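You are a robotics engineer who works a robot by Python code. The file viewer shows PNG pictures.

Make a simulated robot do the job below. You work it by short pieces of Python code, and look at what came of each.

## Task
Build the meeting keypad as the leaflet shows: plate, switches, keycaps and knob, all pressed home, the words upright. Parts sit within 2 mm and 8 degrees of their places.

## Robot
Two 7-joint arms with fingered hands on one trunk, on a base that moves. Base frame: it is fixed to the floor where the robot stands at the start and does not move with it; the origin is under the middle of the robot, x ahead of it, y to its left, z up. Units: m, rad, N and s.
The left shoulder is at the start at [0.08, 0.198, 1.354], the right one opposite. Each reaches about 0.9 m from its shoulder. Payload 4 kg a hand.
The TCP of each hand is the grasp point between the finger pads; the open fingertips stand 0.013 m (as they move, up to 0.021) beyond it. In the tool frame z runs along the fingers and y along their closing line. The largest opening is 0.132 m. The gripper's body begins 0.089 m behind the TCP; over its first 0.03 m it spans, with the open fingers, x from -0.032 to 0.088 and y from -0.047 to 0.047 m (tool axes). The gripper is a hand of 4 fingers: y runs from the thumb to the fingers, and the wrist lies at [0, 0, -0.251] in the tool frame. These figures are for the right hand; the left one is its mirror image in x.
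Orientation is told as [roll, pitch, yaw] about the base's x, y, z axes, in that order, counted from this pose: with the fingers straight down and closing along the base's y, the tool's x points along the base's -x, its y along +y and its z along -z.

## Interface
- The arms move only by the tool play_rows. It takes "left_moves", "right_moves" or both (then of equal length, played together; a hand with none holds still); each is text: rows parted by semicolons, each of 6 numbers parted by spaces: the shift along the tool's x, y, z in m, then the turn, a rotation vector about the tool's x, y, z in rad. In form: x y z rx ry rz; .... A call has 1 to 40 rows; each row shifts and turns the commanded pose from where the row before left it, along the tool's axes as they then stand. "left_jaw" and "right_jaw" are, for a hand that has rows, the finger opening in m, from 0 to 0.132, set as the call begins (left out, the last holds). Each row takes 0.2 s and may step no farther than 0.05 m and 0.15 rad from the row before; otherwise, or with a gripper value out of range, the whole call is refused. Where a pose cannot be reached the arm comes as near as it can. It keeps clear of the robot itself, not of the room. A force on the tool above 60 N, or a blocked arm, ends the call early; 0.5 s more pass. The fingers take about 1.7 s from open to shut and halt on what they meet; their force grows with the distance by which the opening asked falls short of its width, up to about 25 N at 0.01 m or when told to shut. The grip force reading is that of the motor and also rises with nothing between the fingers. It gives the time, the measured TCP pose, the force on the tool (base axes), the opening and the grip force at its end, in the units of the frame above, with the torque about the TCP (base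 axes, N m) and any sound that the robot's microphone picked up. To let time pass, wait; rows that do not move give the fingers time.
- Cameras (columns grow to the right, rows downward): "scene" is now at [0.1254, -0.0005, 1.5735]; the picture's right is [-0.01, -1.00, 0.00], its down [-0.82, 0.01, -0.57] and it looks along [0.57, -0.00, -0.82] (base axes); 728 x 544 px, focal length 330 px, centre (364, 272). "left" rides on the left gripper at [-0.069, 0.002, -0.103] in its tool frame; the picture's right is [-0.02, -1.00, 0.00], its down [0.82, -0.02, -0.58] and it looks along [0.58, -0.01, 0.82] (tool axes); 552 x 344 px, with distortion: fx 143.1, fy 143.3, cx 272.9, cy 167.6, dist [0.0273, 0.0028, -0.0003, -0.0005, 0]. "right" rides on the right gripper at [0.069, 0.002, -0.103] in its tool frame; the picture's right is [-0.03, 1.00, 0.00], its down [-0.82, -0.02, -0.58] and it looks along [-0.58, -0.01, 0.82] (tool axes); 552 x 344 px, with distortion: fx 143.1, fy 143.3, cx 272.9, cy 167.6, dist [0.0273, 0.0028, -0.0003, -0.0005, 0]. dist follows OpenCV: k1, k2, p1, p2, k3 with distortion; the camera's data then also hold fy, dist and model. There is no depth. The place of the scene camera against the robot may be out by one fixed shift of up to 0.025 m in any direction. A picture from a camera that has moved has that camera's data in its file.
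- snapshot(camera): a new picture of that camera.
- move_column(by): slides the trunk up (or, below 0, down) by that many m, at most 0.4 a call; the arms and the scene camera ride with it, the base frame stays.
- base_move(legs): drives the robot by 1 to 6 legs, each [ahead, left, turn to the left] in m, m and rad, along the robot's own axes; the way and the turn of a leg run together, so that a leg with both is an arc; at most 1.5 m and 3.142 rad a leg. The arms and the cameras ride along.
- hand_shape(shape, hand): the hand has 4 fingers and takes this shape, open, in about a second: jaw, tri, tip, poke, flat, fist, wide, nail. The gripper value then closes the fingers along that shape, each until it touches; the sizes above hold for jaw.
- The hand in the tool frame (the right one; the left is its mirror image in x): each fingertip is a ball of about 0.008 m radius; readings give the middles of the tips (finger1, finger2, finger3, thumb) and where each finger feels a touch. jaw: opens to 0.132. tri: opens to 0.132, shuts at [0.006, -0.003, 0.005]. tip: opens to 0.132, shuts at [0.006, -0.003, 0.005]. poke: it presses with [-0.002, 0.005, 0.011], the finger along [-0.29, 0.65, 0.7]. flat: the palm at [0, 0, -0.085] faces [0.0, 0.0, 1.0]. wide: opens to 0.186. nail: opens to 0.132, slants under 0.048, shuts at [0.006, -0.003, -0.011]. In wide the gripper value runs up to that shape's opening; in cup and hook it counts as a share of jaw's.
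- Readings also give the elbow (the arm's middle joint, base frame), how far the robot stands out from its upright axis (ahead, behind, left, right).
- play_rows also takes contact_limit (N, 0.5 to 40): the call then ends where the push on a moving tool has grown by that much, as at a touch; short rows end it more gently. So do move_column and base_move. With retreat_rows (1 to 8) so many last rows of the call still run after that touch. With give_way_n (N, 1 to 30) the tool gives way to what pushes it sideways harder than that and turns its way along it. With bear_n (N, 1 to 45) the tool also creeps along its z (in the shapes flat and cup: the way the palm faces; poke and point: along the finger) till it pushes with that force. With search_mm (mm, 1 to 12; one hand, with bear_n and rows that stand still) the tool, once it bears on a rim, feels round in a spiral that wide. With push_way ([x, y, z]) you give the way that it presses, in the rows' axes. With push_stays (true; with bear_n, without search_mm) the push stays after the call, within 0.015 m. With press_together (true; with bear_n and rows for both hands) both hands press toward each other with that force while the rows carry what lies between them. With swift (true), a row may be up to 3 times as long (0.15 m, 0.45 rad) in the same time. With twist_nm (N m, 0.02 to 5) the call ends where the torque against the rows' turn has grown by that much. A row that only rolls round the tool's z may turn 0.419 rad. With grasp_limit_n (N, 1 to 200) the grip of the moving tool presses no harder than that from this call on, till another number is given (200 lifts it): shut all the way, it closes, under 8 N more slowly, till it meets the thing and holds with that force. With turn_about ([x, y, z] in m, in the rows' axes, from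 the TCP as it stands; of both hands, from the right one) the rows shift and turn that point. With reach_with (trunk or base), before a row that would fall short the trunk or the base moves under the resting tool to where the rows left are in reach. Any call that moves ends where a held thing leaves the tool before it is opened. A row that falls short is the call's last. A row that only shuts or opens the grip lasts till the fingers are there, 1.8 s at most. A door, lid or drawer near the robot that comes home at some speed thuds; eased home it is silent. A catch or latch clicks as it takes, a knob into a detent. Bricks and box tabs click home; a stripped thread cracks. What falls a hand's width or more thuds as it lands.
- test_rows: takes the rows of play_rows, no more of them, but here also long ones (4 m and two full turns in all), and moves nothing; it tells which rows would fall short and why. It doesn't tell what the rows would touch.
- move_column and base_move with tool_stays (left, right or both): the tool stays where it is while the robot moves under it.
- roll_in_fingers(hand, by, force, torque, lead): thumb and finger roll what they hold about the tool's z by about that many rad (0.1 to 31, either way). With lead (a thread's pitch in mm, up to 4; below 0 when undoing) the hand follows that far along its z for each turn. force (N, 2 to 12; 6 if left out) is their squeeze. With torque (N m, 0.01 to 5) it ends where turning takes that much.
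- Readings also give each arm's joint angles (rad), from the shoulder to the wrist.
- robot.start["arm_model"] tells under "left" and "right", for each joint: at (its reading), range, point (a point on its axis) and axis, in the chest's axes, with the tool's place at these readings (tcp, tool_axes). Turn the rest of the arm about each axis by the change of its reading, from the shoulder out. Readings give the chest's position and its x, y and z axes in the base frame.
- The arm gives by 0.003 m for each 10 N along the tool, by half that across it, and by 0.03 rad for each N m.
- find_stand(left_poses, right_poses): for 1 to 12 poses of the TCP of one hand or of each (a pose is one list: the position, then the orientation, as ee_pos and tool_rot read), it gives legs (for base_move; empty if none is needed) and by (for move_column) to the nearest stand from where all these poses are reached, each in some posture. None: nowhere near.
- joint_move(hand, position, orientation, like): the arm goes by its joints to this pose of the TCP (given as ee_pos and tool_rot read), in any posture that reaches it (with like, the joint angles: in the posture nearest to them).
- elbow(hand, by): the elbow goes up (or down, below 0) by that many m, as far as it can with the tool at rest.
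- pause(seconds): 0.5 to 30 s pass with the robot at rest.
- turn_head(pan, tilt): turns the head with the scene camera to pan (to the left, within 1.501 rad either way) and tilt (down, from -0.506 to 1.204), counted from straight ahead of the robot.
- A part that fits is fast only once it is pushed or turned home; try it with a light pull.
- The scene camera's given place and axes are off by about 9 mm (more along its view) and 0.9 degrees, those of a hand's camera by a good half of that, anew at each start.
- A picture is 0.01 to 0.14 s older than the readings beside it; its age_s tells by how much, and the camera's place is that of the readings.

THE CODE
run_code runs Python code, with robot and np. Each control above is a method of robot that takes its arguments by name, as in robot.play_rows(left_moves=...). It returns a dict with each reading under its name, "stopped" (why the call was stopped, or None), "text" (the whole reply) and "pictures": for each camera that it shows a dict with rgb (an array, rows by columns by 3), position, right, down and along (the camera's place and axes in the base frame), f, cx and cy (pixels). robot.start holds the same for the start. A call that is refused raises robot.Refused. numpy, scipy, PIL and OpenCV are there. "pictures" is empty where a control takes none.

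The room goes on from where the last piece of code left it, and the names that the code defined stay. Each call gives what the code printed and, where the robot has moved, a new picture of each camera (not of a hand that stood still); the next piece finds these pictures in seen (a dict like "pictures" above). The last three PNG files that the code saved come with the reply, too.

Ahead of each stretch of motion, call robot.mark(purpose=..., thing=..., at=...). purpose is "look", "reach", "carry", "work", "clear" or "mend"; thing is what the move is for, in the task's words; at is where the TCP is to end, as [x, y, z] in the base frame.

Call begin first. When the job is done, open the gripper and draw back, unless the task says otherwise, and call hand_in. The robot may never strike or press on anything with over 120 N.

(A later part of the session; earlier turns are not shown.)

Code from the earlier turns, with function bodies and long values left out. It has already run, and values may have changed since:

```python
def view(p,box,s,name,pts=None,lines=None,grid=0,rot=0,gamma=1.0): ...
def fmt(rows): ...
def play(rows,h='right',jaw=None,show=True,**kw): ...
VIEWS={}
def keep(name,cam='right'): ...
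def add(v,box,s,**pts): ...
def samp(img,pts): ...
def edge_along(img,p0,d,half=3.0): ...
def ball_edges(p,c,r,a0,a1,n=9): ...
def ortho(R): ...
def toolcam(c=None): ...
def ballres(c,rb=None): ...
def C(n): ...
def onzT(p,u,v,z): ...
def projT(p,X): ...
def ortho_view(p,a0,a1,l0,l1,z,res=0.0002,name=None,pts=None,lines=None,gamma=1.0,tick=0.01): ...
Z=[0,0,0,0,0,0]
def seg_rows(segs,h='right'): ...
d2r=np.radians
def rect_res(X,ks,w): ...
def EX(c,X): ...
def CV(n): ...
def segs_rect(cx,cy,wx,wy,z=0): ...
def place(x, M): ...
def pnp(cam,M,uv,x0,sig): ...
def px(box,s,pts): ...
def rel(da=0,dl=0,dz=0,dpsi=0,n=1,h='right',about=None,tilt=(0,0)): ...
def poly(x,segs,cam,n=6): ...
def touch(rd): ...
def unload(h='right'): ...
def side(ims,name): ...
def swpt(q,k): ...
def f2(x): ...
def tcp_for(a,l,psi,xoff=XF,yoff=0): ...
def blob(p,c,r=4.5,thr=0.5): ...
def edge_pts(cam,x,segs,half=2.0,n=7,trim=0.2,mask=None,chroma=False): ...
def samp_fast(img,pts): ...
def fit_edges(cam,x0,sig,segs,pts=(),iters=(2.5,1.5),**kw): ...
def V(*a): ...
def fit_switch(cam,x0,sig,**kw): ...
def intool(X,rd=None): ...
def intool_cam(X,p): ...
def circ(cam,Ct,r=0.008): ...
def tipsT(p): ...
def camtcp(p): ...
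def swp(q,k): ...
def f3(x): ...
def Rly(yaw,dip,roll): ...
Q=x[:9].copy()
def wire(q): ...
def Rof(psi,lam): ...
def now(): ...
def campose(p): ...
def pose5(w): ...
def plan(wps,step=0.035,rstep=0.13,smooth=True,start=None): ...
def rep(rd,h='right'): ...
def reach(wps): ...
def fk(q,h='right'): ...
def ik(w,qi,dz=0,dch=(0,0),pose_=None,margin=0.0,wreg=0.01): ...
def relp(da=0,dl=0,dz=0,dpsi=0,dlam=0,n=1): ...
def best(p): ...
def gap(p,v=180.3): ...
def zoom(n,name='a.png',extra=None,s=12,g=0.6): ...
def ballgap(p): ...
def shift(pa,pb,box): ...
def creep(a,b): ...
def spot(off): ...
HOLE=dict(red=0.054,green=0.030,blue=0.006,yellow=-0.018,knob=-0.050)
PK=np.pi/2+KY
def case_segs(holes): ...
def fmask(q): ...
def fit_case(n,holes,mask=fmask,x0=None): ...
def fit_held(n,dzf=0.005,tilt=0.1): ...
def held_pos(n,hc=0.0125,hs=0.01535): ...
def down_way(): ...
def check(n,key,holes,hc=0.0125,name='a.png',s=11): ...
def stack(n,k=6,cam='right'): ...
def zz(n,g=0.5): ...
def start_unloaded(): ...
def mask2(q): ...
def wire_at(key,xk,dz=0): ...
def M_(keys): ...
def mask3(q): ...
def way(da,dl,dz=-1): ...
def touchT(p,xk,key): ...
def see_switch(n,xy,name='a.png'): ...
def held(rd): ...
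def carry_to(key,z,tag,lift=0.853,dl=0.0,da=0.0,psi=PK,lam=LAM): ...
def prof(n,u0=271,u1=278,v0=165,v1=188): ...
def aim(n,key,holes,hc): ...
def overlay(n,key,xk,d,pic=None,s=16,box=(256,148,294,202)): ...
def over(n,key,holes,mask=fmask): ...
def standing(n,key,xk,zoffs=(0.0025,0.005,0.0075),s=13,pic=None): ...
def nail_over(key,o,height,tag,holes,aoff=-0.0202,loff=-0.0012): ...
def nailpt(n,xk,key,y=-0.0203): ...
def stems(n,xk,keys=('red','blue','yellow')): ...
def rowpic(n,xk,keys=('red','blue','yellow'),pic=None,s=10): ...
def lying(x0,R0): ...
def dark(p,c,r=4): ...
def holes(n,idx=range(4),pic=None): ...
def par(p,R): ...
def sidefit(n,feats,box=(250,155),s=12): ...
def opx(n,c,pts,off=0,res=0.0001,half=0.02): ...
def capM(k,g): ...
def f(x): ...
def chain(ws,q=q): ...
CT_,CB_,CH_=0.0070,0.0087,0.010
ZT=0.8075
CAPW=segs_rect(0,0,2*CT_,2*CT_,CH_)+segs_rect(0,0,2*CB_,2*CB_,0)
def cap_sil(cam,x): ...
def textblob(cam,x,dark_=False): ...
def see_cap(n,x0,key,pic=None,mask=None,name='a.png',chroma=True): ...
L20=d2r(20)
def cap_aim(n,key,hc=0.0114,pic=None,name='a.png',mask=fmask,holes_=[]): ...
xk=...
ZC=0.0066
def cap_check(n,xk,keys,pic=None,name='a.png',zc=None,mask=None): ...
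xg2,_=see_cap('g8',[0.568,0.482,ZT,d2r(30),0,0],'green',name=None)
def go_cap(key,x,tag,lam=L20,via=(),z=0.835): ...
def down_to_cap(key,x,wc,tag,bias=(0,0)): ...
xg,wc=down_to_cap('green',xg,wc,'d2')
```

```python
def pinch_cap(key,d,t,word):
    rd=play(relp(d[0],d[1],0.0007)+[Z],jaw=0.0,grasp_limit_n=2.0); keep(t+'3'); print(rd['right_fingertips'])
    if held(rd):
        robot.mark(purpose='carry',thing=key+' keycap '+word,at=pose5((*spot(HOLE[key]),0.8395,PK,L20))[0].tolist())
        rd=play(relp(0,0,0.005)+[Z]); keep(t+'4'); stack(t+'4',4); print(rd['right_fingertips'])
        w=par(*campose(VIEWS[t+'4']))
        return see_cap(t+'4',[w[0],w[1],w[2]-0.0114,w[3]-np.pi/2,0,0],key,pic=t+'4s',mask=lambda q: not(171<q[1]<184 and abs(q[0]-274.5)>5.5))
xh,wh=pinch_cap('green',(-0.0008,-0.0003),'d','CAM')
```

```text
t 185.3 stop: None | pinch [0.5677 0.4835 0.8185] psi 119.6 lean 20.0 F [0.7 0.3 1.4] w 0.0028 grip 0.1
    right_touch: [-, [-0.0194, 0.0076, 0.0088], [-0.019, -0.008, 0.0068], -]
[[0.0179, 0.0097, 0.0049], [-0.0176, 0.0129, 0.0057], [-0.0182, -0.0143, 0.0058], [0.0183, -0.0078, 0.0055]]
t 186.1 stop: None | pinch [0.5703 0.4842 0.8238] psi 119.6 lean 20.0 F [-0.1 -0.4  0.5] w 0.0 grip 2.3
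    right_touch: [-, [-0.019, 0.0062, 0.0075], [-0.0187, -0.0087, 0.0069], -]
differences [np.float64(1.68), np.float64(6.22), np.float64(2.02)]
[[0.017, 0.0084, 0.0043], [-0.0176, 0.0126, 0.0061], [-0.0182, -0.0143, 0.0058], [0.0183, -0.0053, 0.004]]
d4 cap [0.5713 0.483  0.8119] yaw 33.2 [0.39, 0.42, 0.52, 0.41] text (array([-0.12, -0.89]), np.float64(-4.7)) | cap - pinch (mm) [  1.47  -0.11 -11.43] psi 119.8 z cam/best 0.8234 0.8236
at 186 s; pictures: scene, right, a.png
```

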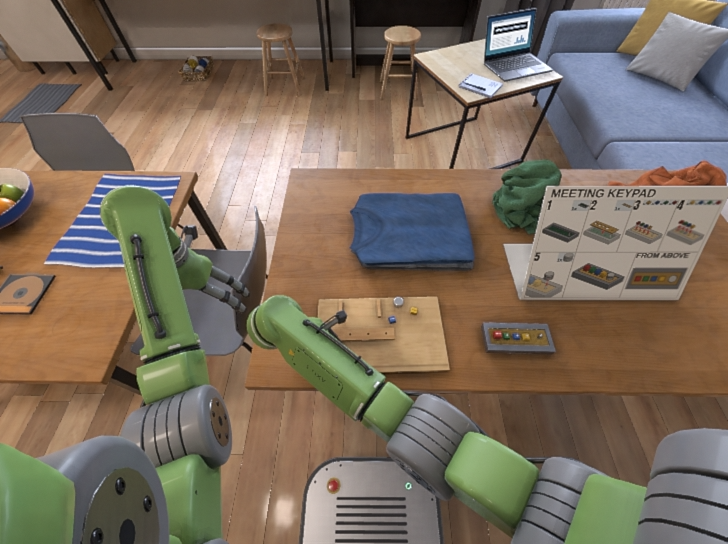

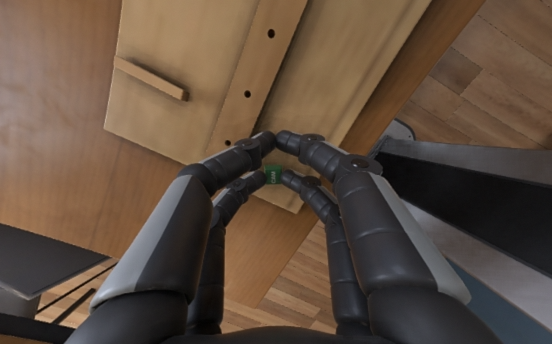

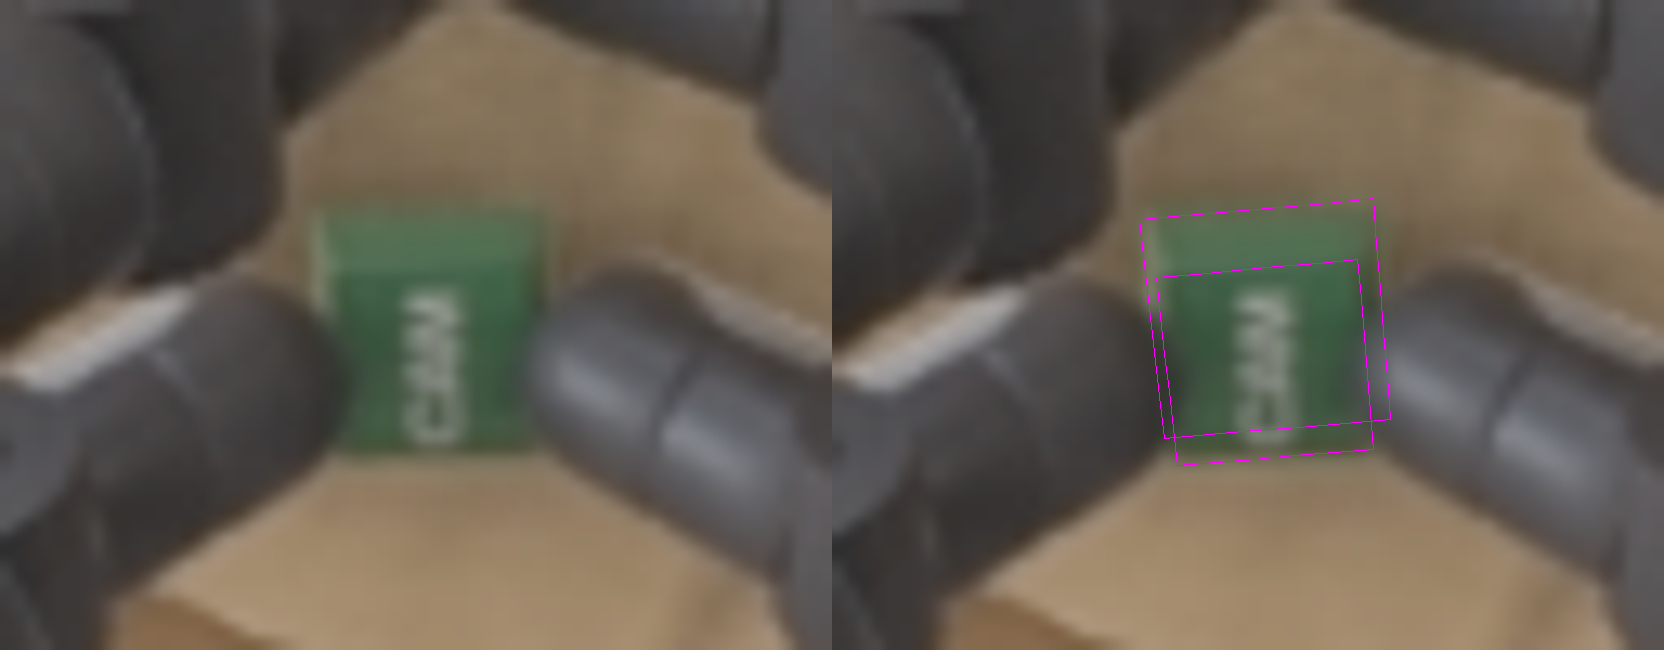

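```python
def inhand(x,w):
    d=x[:2]-w[:2]; ph=w[3]-np.pi/2; return V(d@V(np.cos(ph),np.sin(ph)),d@V(-np.sin(ph),np.cos(ph)))
def carry_cap(key,off,tag,dyaw=0,z=0.8458,via=()):
    w=now(); h=spot(HOLE[key])-off+[0.0003,0.0006]; ps=PK-dyaw
    rows=plan([(w[0],w[1]-0.003,0.843,w[3],w[4]),(w[0]+(h[0]-w[0])*0.1,w[1]-0.04,0.860,w[3]+(ps-w[3])*0.12,w[4]),*via,(h[0],h[1]+0.03,0.864,ps,w[4]),(h[0],h[1]+0.002,0.856,ps,w[4]),(h[0],h[1],z,ps,w[4])],step=0.028,rstep=0.125)
    rd=play(rows+[Z]); keep(tag); stack(tag,4); return cap_aim2(tag,key,off)
def cap_aim2(n,key,off,hc=0.0114,mask=fmask,name='a.png'):
    o,xk,w=over(n,key,[],mask); cam=dict(C(n)); cam['rgb']=VIEWS[n+'s' if n+'s' in VIEWS else n]['rgb']; t=place(xk,V(0,HOLE[key],0))[0]
    x=np.r_[w[0]+off[0],w[1]+off[1],w[2]-hc,w[3]-np.pi/2,0,0]
    print('   cap foot over hole (mm)',np.round((x[:3]-t)*1000,2),'text',textblob(cam,x,key=='yellow'))
    L=[projT(cam,place(xk,w__+V(0,HOLE[k],-Q[4]))) for k in ('yellow','blue','green','red') for w__ in wire(Q)[3:4]]+poly(xk,segs_rect(0,0,0.0432,0.1412,0.001),cam)
    box=(252,140,298,212)
    side([view(cam,box,12,None,gamma=0.55),view(cam,box,12,None,gamma=0.55,lines=L),view(cam,box,12,None,gamma=0.55,lines=poly(x,CAPW,cam))],name)
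    return x[:3]-t,xk
off=inhand(xh,wh); print(off)
d,xk=carry_cap('green',off,'d5'); stems('d5',xk,('yellow','blue'))
```

```text
[ 0.0012 -0.0008]
t 190.4 stop: None | pinch [0.6125 0.0511 0.8462] psi 88.9 lean 20.1 F [0.3 0.5 0.6] w 0.0 grip 1.7
    right_touch: [-, [-0.0189, 0.0057, 0.0073], [-0.0194, -0.008, 0.0067], -]
differences [np.float64(1.63), np.float64(1.14), np.float64(5.77)]
d5 pinch over hole (mm) [-0.01  0.95 24.49] yaw hand-case 0.5 case [0.612  0.0182 0.8202] -1.60
   cap foot over hole (mm) [ 1.21  0.13 13.09] text (array([-0.04,  0.82]), np.float64(-0.8))
stems off (mm) {'yellow': array([-0.25,  0.09]), 'blue': array([-0.89,  0.75])}
at 190 s; pictures: scene, right, a.png
```

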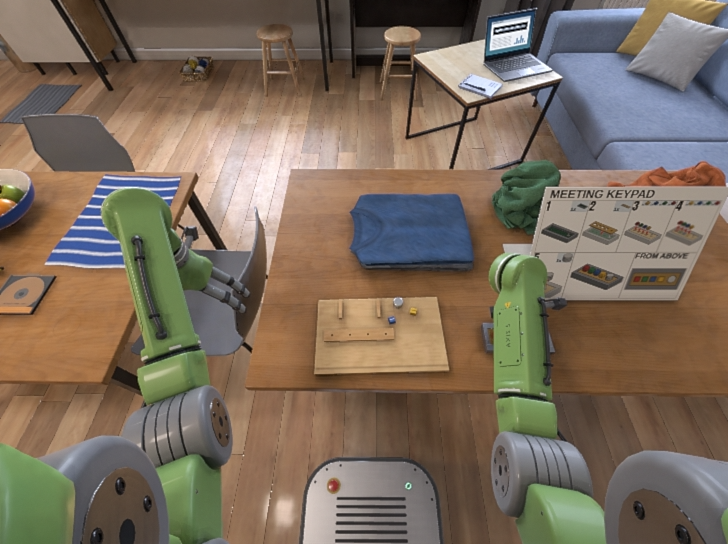

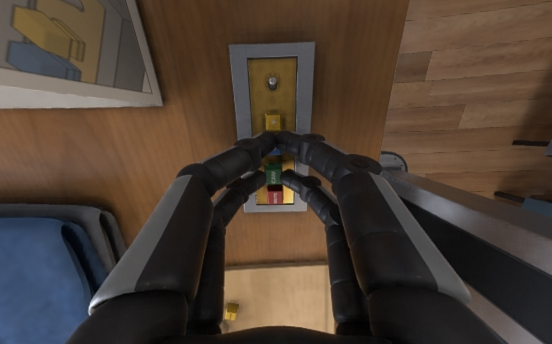

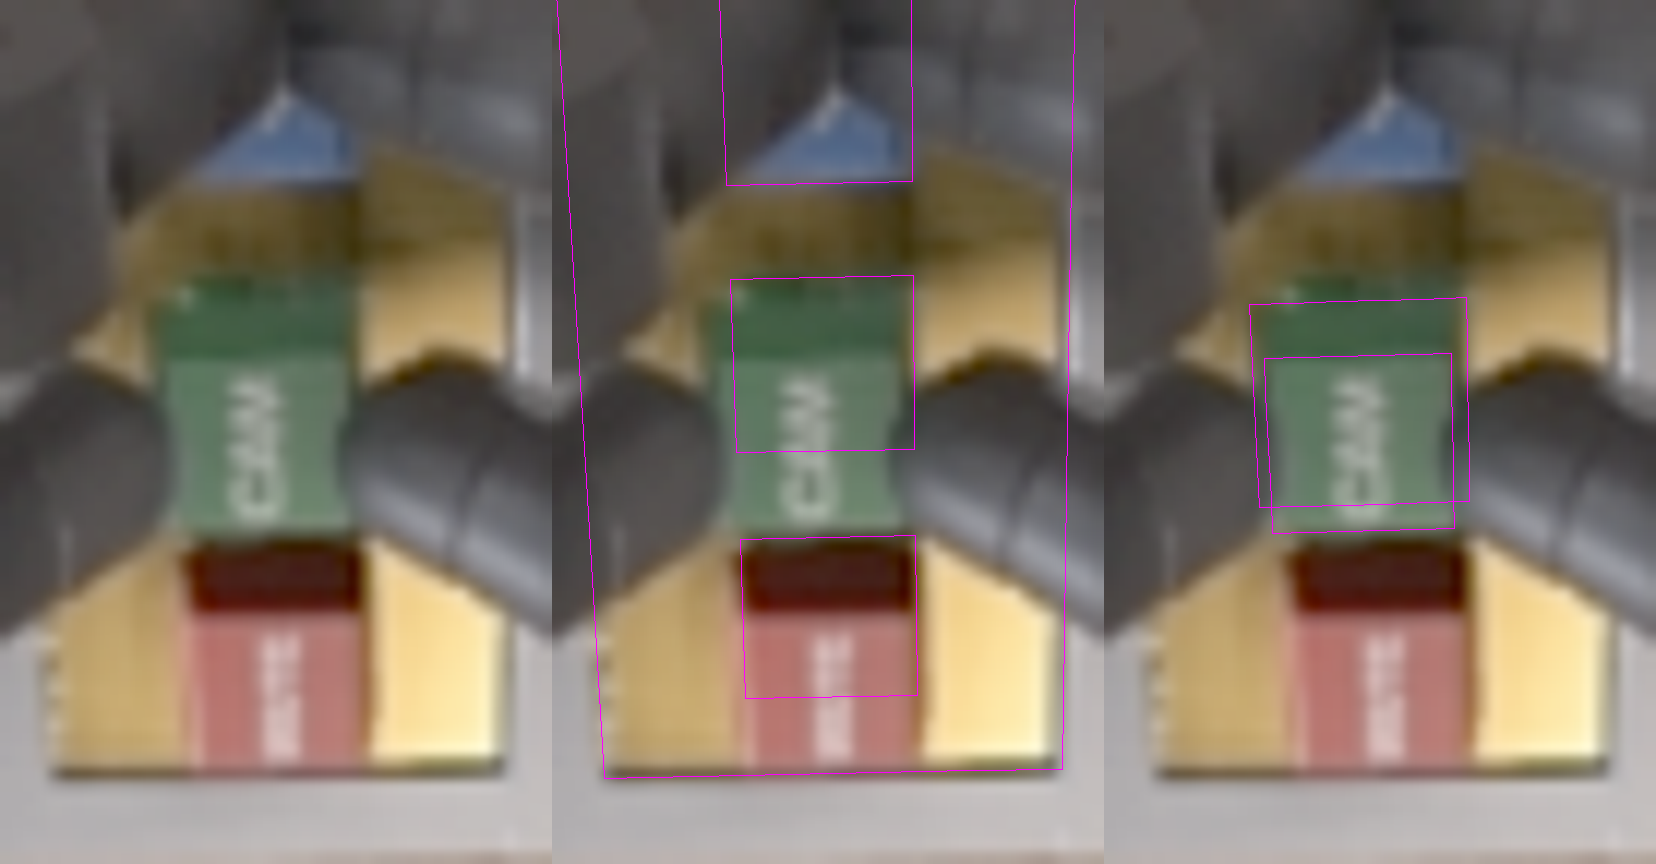

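```python
rd=play(relp(-0.0007,-0.0001,-0.003,n=2)+[Z]); keep('d6')
d,xk=cap_aim2('d6','green',off); stems('d6',xk,('yellow',))
```

```text
t 191.1 stop: None | pinch [0.6126 0.0483 0.8426] psi 88.9 lean 20.1 F [-0.6  1.   0.2] w 0.0 grip 1.7
    right_touch: [-, [-0.0188, 0.0065, 0.0074], [-0.0195, -0.008, 0.0069], -]
d6 pinch over hole (mm) [-0.25 -0.19 21.5 ] yaw hand-case 0.5 case [0.6118 0.0176 0.8219] -1.65
   cap foot over hole (mm) [ 0.96 -1.01 10.1 ] text (array([-0.27,  0.91]), np.float64(0.4))
stems off (mm) {'yellow': array([-0.17, -0.08])}
at 191 s; pictures: scene, right, a.png
```

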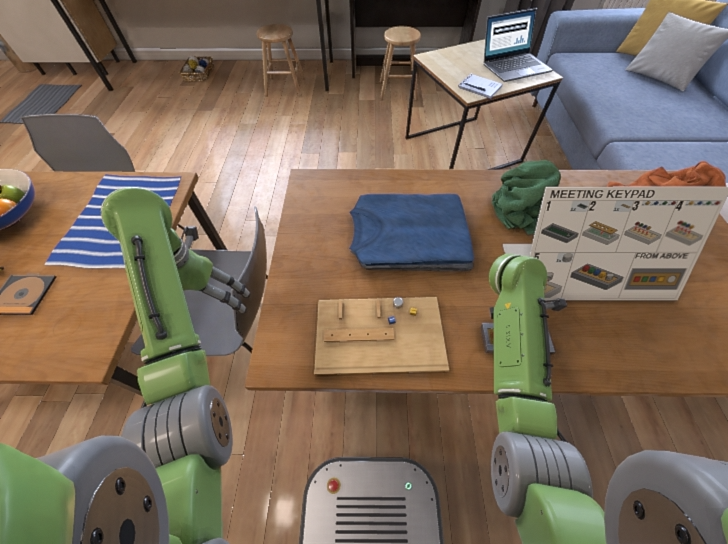

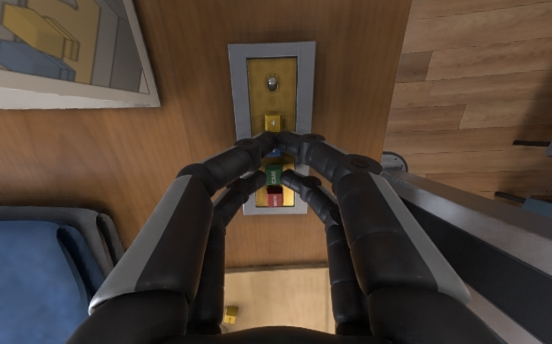

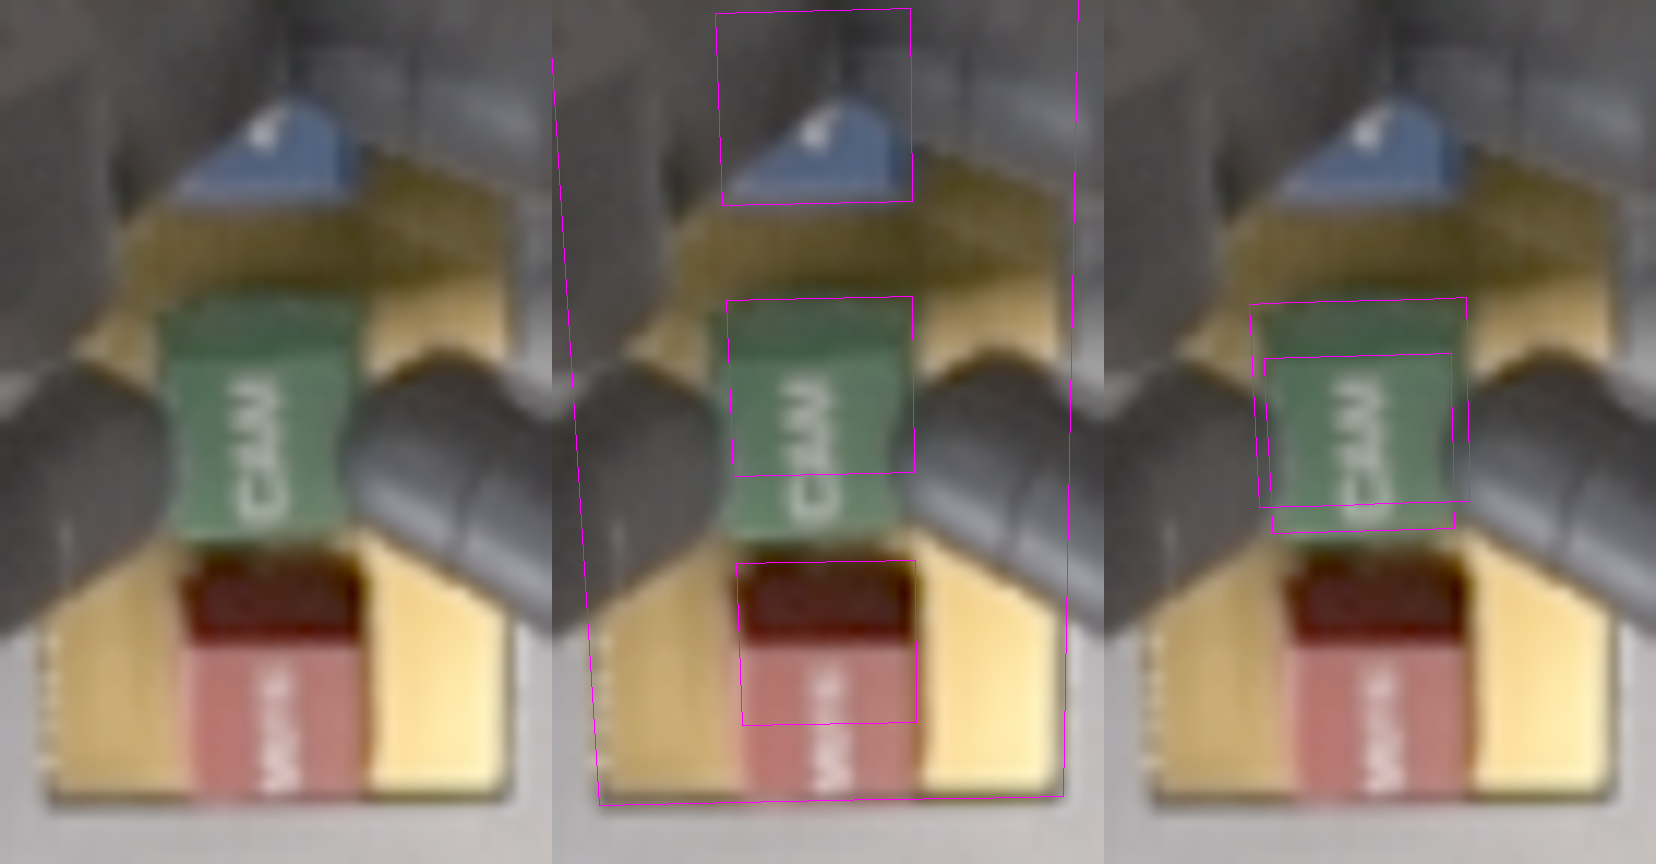

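```python
def seat_cap(key,dx,dy,depth,tag):
    w=now(); robot.mark(purpose='work',thing=key+' keycap',at=pose5(w+[dx,dy,-depth+0.001,0,0])[0].tolist())
    rows=plan([tuple(w+[dx,dy,-0.0005,0,0]),tuple(w+[dx,dy,-depth,0,0])],step=0.001,smooth=False)
    rd=play(rows+[Z,Z],contact_limit=2.0); keep(tag); print(rd.get('right_mean force')); return rd
rd=seat_cap('green',-0.0005,0.0007,0.0052,'d7')
d,xk=cap_aim2('d7','green',off)
```

```text
t 192.9 stop: stopped in row 7 (right hand): the force on the tool changed by as much as was asked; the commanded pose now lies on the row's line, as far along as the tool got | pinch [0.6116 0.0495 0.8397] psi 88.9 lean 20.1 F [ 0.7  1.6 -0.4] w 0.0 grip 2.2
    right_touch: [-, [-0.0194, 0.0058, 0.0071], [-0.0195, -0.0078, 0.0065], -]
    heard: snap
None
d7 pinch over hole (mm) [-0.97  0.34 18.6 ] yaw hand-case 0.4 case [0.6112 0.019  0.8204] -1.54
   cap foot over hole (mm) [ 0.25 -0.48  7.2 ] text (array([-0.19,  0.98]), np.float64(-0.7))
at 193 s; pictures: scene, a.png
```

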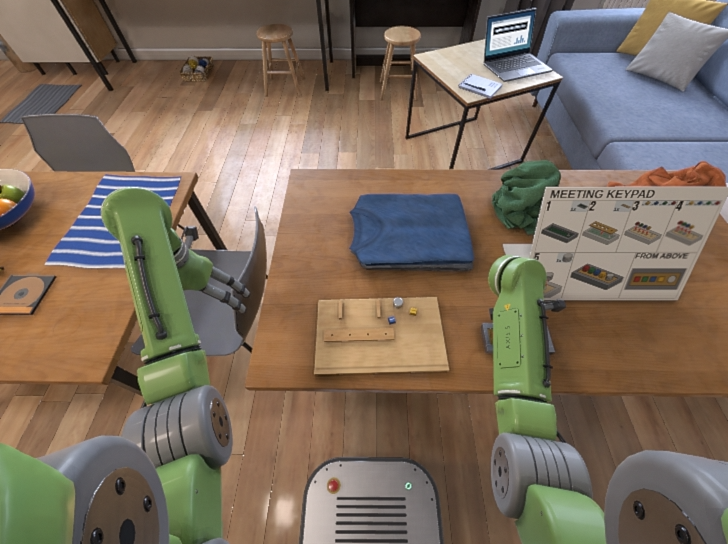

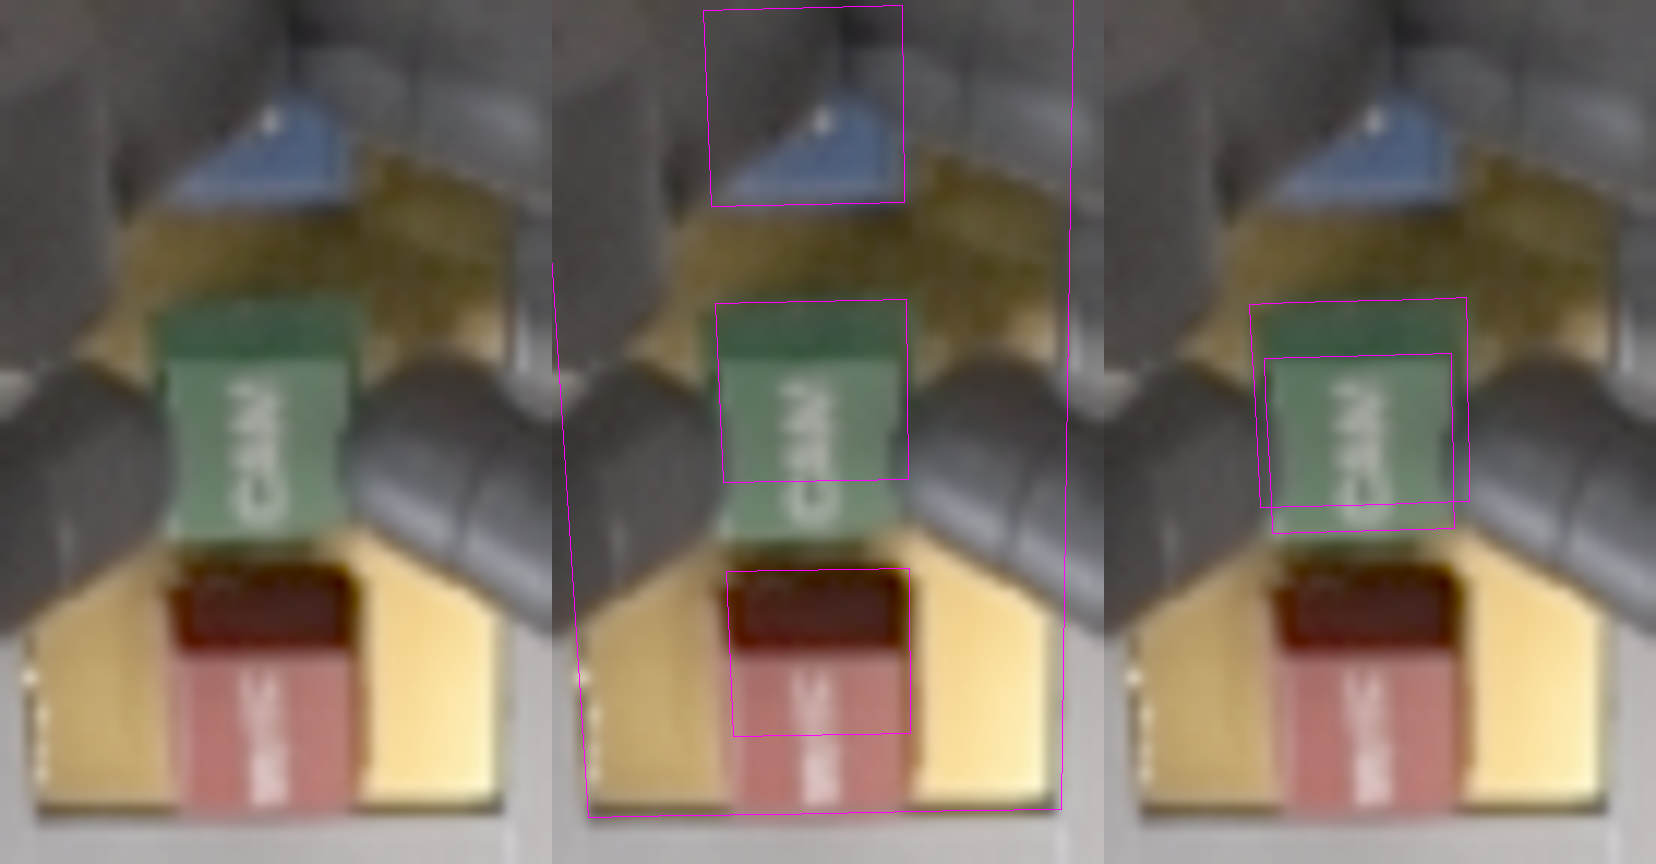

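```python
def finish_cap(key,t,keys,st_=()):
    rd=play([Z]*6,jaw=0.0,grasp_limit_n=7,bear_n=8,push_way=way(-0.17,-0.03)); keep(t+'8'); over(t+'8',key,[],fmask)
    F=rd['right_force'][2]
    rd=play(relp(0.0007,0.0002,0.0028+F/1900,n=2)+[Z,Z]); print('pull',rd.get('right_mean force'))
    if min(rd['right_force'][2],rd['right_mean force'][2])<-0.8:
        w=now(); robot.mark(purpose='clear',thing=key+' keycap',at=pose5(w+[0,0,0.012,0,0])[0].tolist())
        rd=play(relp(0,0,-0.0008)+[Z],jaw=0.023); keep(t+'9'); stack(t+'9',4)
        o,xk,w=over(t+'9',key,[],mask3); cap_check(t+'9',xk,keys,t+'9s'); 
        if st_: stems(t+'9',xk,st_)
        return xk
xk=finish_cap('green','d',['red','green'],('blue','yellow'))
```

```text
t 194.3 stop: None | pinch [0.612  0.0485 0.8394] psi 89.0 lean 19.9 F [-0.4  0.9  8. ] w 0.0004 grip 6.9
    right_touch: [-, [-0.0192, 0.007, 0.006], [-0.0188, -0.008, 0.0062], -]
d8 pinch over hole (mm) [-1.   -0.27 16.29] yaw hand-case 0.5 case [0.613  0.0193 0.8223] -1.55
t 195.2 stop: None | pinch [0.6113 0.0496 0.8391] psi 89.0 lean 19.9 F [ 0.8  1.9 -2.5] w 0.0002 grip 7.2
    right_touch: [-, [-0.0186, 0.0059, 0.006], [-0.0191, -0.0086, 0.0067], -]
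pull [0.93, 0.92, -1.0]
t 196.8 stop: None | pinch [0.6113 0.0498 0.8386] psi 88.8 lean 20.1 F [ 0.1 -0.3 -0.1] w 0.0221 grip 0.0
differences [np.float64(0.99), np.float64(1.8), np.float64(3.94)]
d9 pinch over hole (mm) [-1.29  0.   18.2 ] yaw hand-case 0.5 case [0.612  0.0187 0.8218] -1.69
red top off (mm) [-0.28  0.73] yaw 0.3 [-0.18, -0.18, -0.24, -0.79] text (array([-0.01,  1.23]), np.float64(4.0))
green top off (mm) [-0.4   0.39] yaw 0.2 [0.08, -0.22, 0.06, -0.82] text (array([-0.14,  0.28]), np.float64(-0.3))
stems off (mm) {'blue': array([-0.16,  0.02]), 'yellow': array([-0.57, -1.35])}
at 197 s; pictures: scene, right, a.png
```

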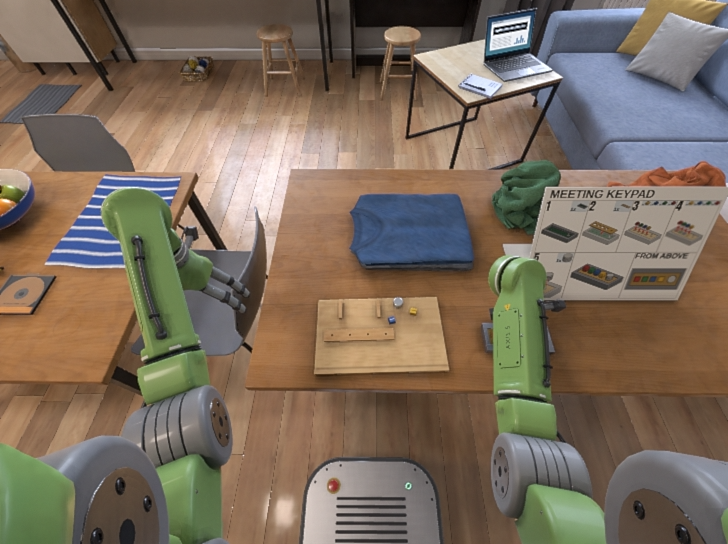

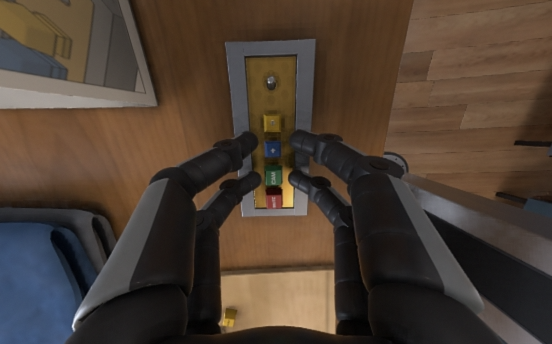

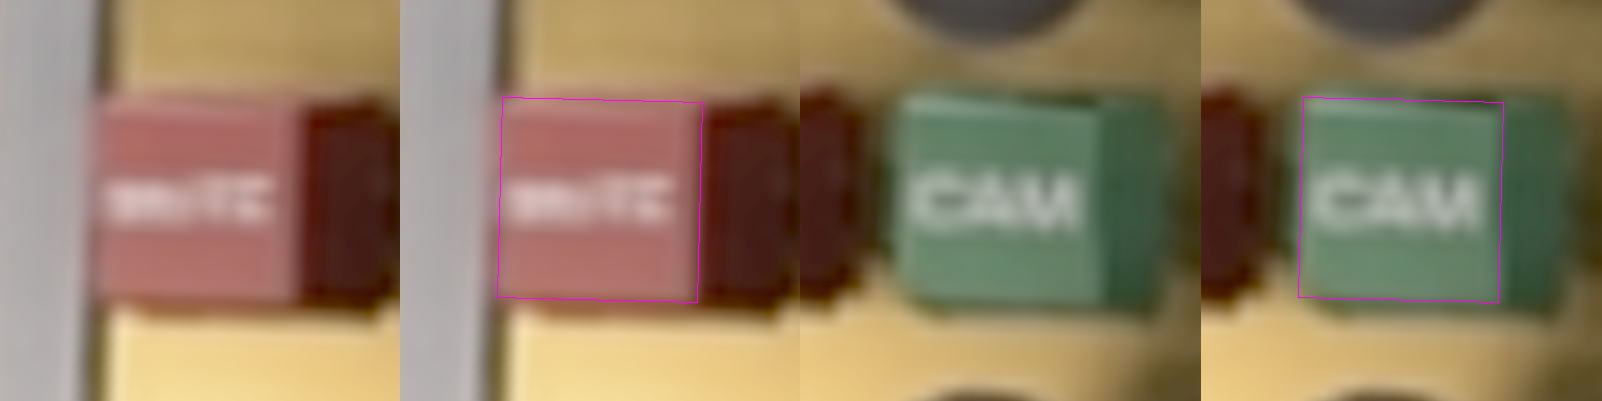

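```python
xb=np.r_[0.6633,0.3237,ZT,d2r(14.2),0,0]
xb,wc=go_cap('blue',xb,'e1')
```

```text
10 every row is in reach
t 199.4 stop: None | pinch [0.6622 0.3224 0.8368] psi 104.5 lean 20.1 F [0.4 0.1 1.3] w 0.0222 grip 0.1
differences [np.float64(2.43), np.float64(7.5), np.float64(0.82)]
e1 cap [0.6631 0.3247 0.8075] yaw 14.2 [0.05, 0.07, 0.08, 0.14] text (array([ 0.02, -0.52]), np.float64(1.6)) | cap - pinch (mm) [ -0.28   2.79 -27.9 ] psi 104.4 z cam/best 0.8354 0.8361
at 199 s; pictures: scene, right, a.png
```

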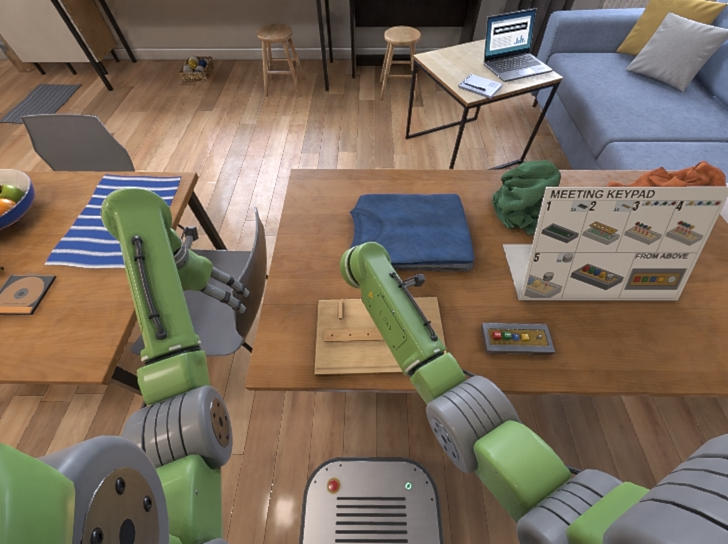

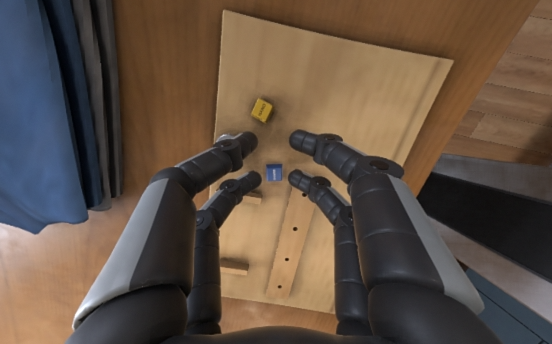

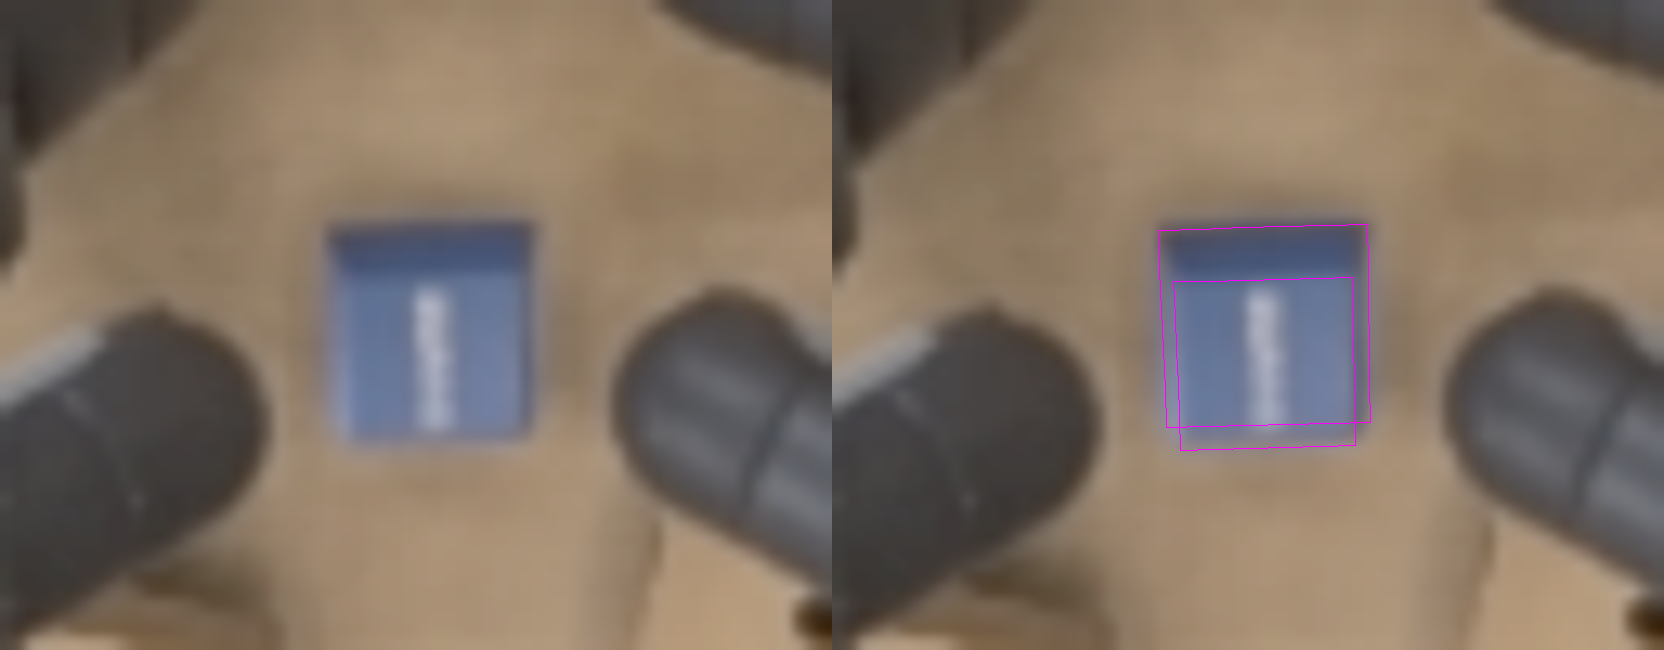

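```python
xb,wc=down_to_cap('blue',xb,wc,'e2',bias=V(0.0004,-0.0006))
```

```text
t 201.3 stop: stopped in row 7 (right hand): the force on the tool changed by as much as was asked; the commanded pose now lies on the row's line, as far along as the tool got | pinch [0.6632 0.3256 0.8204] psi 104.4 lean 20.0 F [1.2 0.5 0.7] w 0.0214 grip 0.2
    right_touch: [-, [-0.0234, 0.0217, 0.012], -, -]
differences [np.float64(2.34), np.float64(2.67)]
None
e2 cap [0.663  0.324  0.8075] yaw 13.3 [0.08, 0.28, 0.03, 0.3] text (array([-0.17,  1.4 ]), np.float64(3.7)) | cap - pinch (mm) [ -0.12  -0.73 -13.37] psi 104.2 z cam/best 0.8208 0.8206
at 201 s; pictures: scene, right, a.png
```

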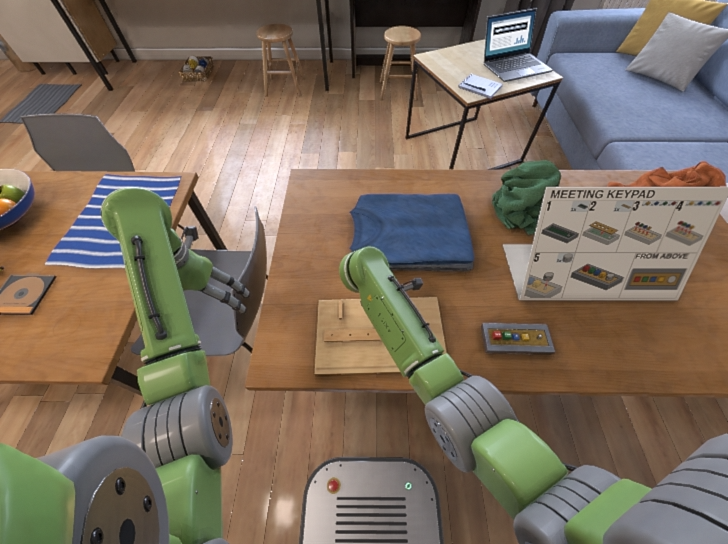

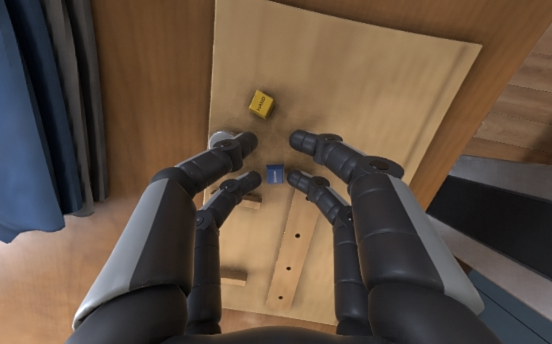

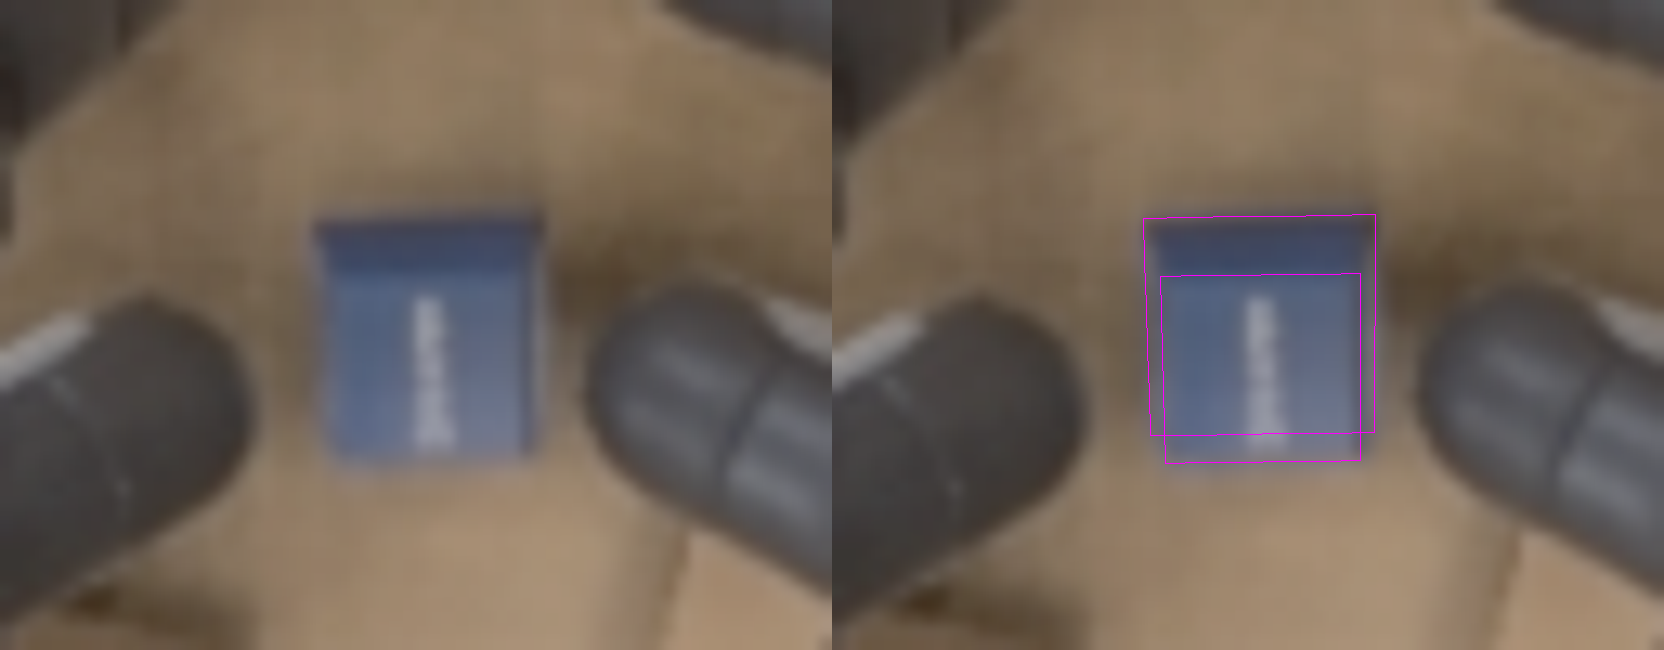

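```python
rd=play(relp(0.0016,-0.0007,-0.0015,n=2)+[Z],contact_limit=2.5); keep('e2b'); print(rd.get('right_mean force'))
xb,wc=see_cap('e2b',xb,'blue')
```

```text
t 202.5 stop: stopped in row 3 (right hand): the force on the tool changed by as much as was asked; the commanded pose now lies on the row's line, as far along as the tool got | pinch [0.664  0.3257 0.8199] psi 104.4 lean 20.0 F [ 0.4 -0.3  0.9] w 0.022 grip 0.0
    right_touch: [-, [-0.0224, 0.0246, 0.0111], -, -]
None
e2b cap [0.663  0.3251 0.8075] yaw 13.7 [-0.11, 0.33, -0.05, 0.31] text (array([-0.39,  1.38]), np.float64(-1.9)) | cap - pinch (mm) [ -1.22  -0.43 -12.44] psi 104.3 z cam/best 0.8199 0.8199
at 202 s; pictures: scene, a.png
```

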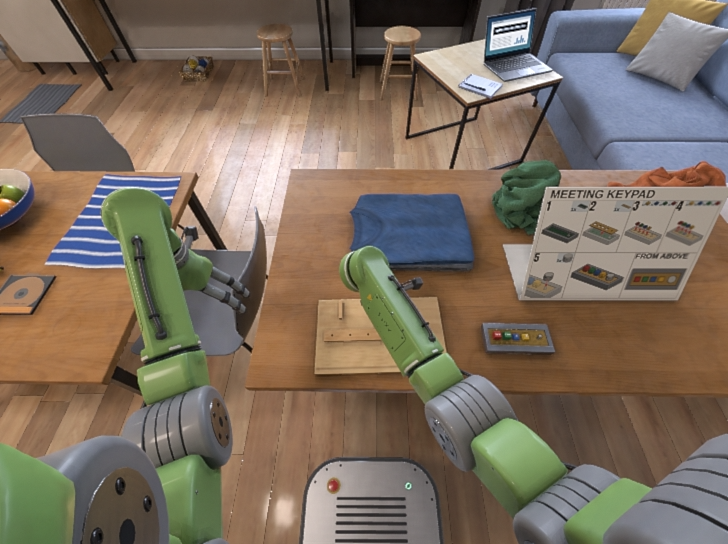

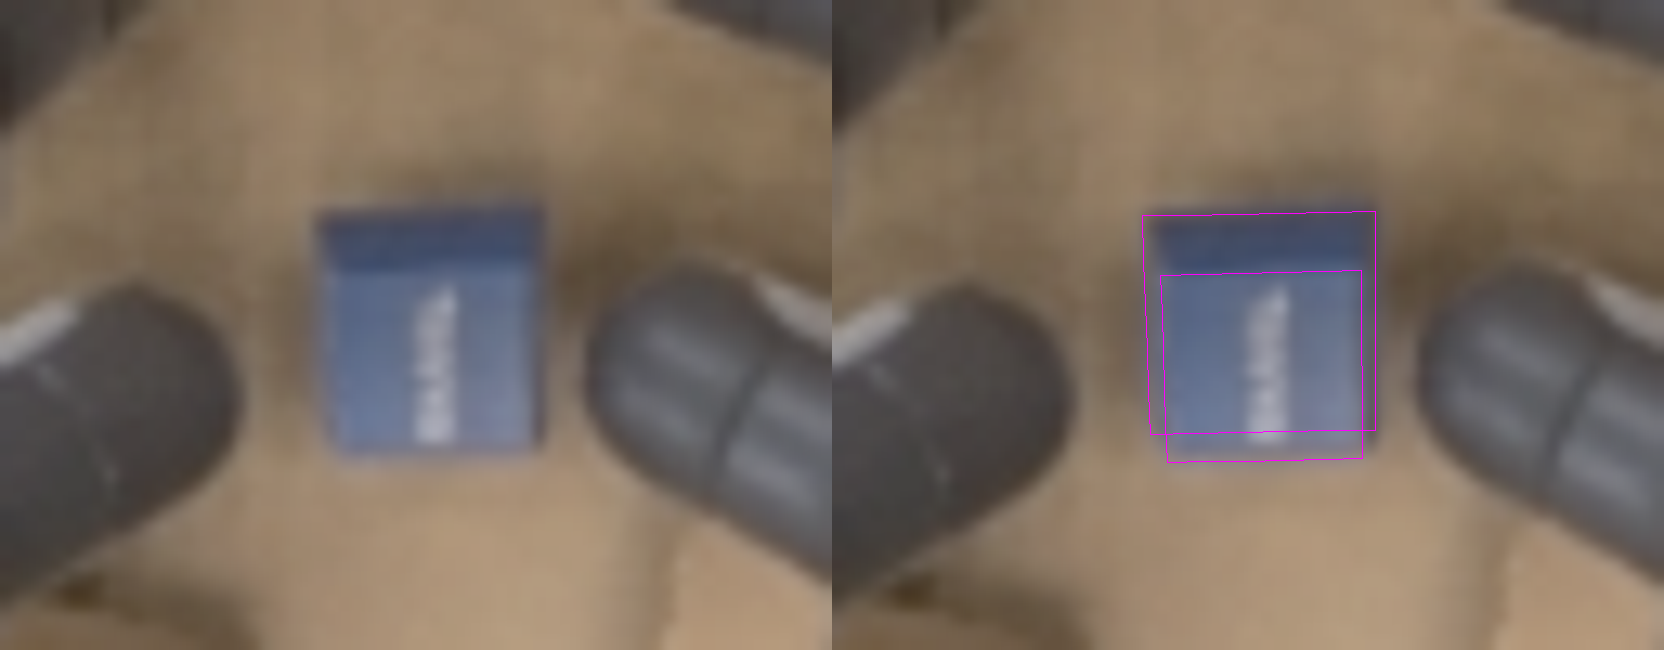

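```python
def pinch_cap(key,d,t,word,hc=0.0114):
    rd=play([Z]+relp(*d),jaw=0.0,grasp_limit_n=2.0); keep(t+'3'); print(rd['right_fingertips'])
    if not held(rd) or rd['right_finger_force']<1: rd=play([Z]*2); keep(t+'3')
    if held(rd):
        robot.mark(purpose='carry',thing=key+' keycap '+word,at=pose5((*spot(HOLE[key]),0.8395,PK,L20))[0].tolist())
        rd=play(relp(0,0,0.005)+[Z]); keep(t+'4'); stack(t+'4',4); print(rd['right_fingertips'])
        w=par(*campose(VIEWS[t+'4']))
        return see_cap(t+'4',[w[0],w[1],w[2]-hc,w[3]-np.pi/2,0,0],key,pic=t+'4s',mask=lambda q: not(171<q[1]<184 and abs(q[0]-274.5)>5.5))
xh,wh=pinch_cap('blue',(-0.0006,-0.0003,-0.0002),'e','SHARE',hc=0.0121); off=inhand(xh,wh); print(off)
```

```text
t 203.7 stop: None | pinch [0.6639 0.3255 0.8196] psi 104.4 lean 19.9 F [0.3 0.8 1.5] w 0.0014 grip 2.1
    right_touch: [-, [-0.0187, 0.0063, 0.0069], [-0.0189, -0.0077, 0.0067], -]
[[0.0184, 0.0085, 0.0051], [-0.0178, 0.0137, 0.0059], [-0.018, -0.0137, 0.0066], [0.0176, -0.0061, 0.0048]]
t 204.5 stop: None | pinch [0.664  0.326  0.8235] psi 104.4 lean 19.9 F [-0.7 -0.3  0.4] w 0.0009 grip 1.9
    right_touch: [-, [-0.0193, 0.0064, 0.0067], [-0.0186, -0.0079, 0.007], -]
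differences [np.float64(3.84), np.float64(3.94), np.float64(1.25)]
[[0.0184, 0.0085, 0.0051], [-0.0178, 0.0137, 0.0059], [-0.018, -0.0137, 0.0066], [0.0176, -0.0047, 0.005]]
e4 cap [0.6648 0.3248 0.812 ] yaw 15.4 [0.01, 0.07, -0.05, -0.08] text (array([-0.44,  2.09]), np.float64(2.3)) | cap - pinch (mm) [  0.96  -0.75 -12.1 ] psi 104.4 z cam/best 0.8241 0.8238
[ 0.0007 -0.001 ]
at 205 s; pictures: scene, right, a.png
```

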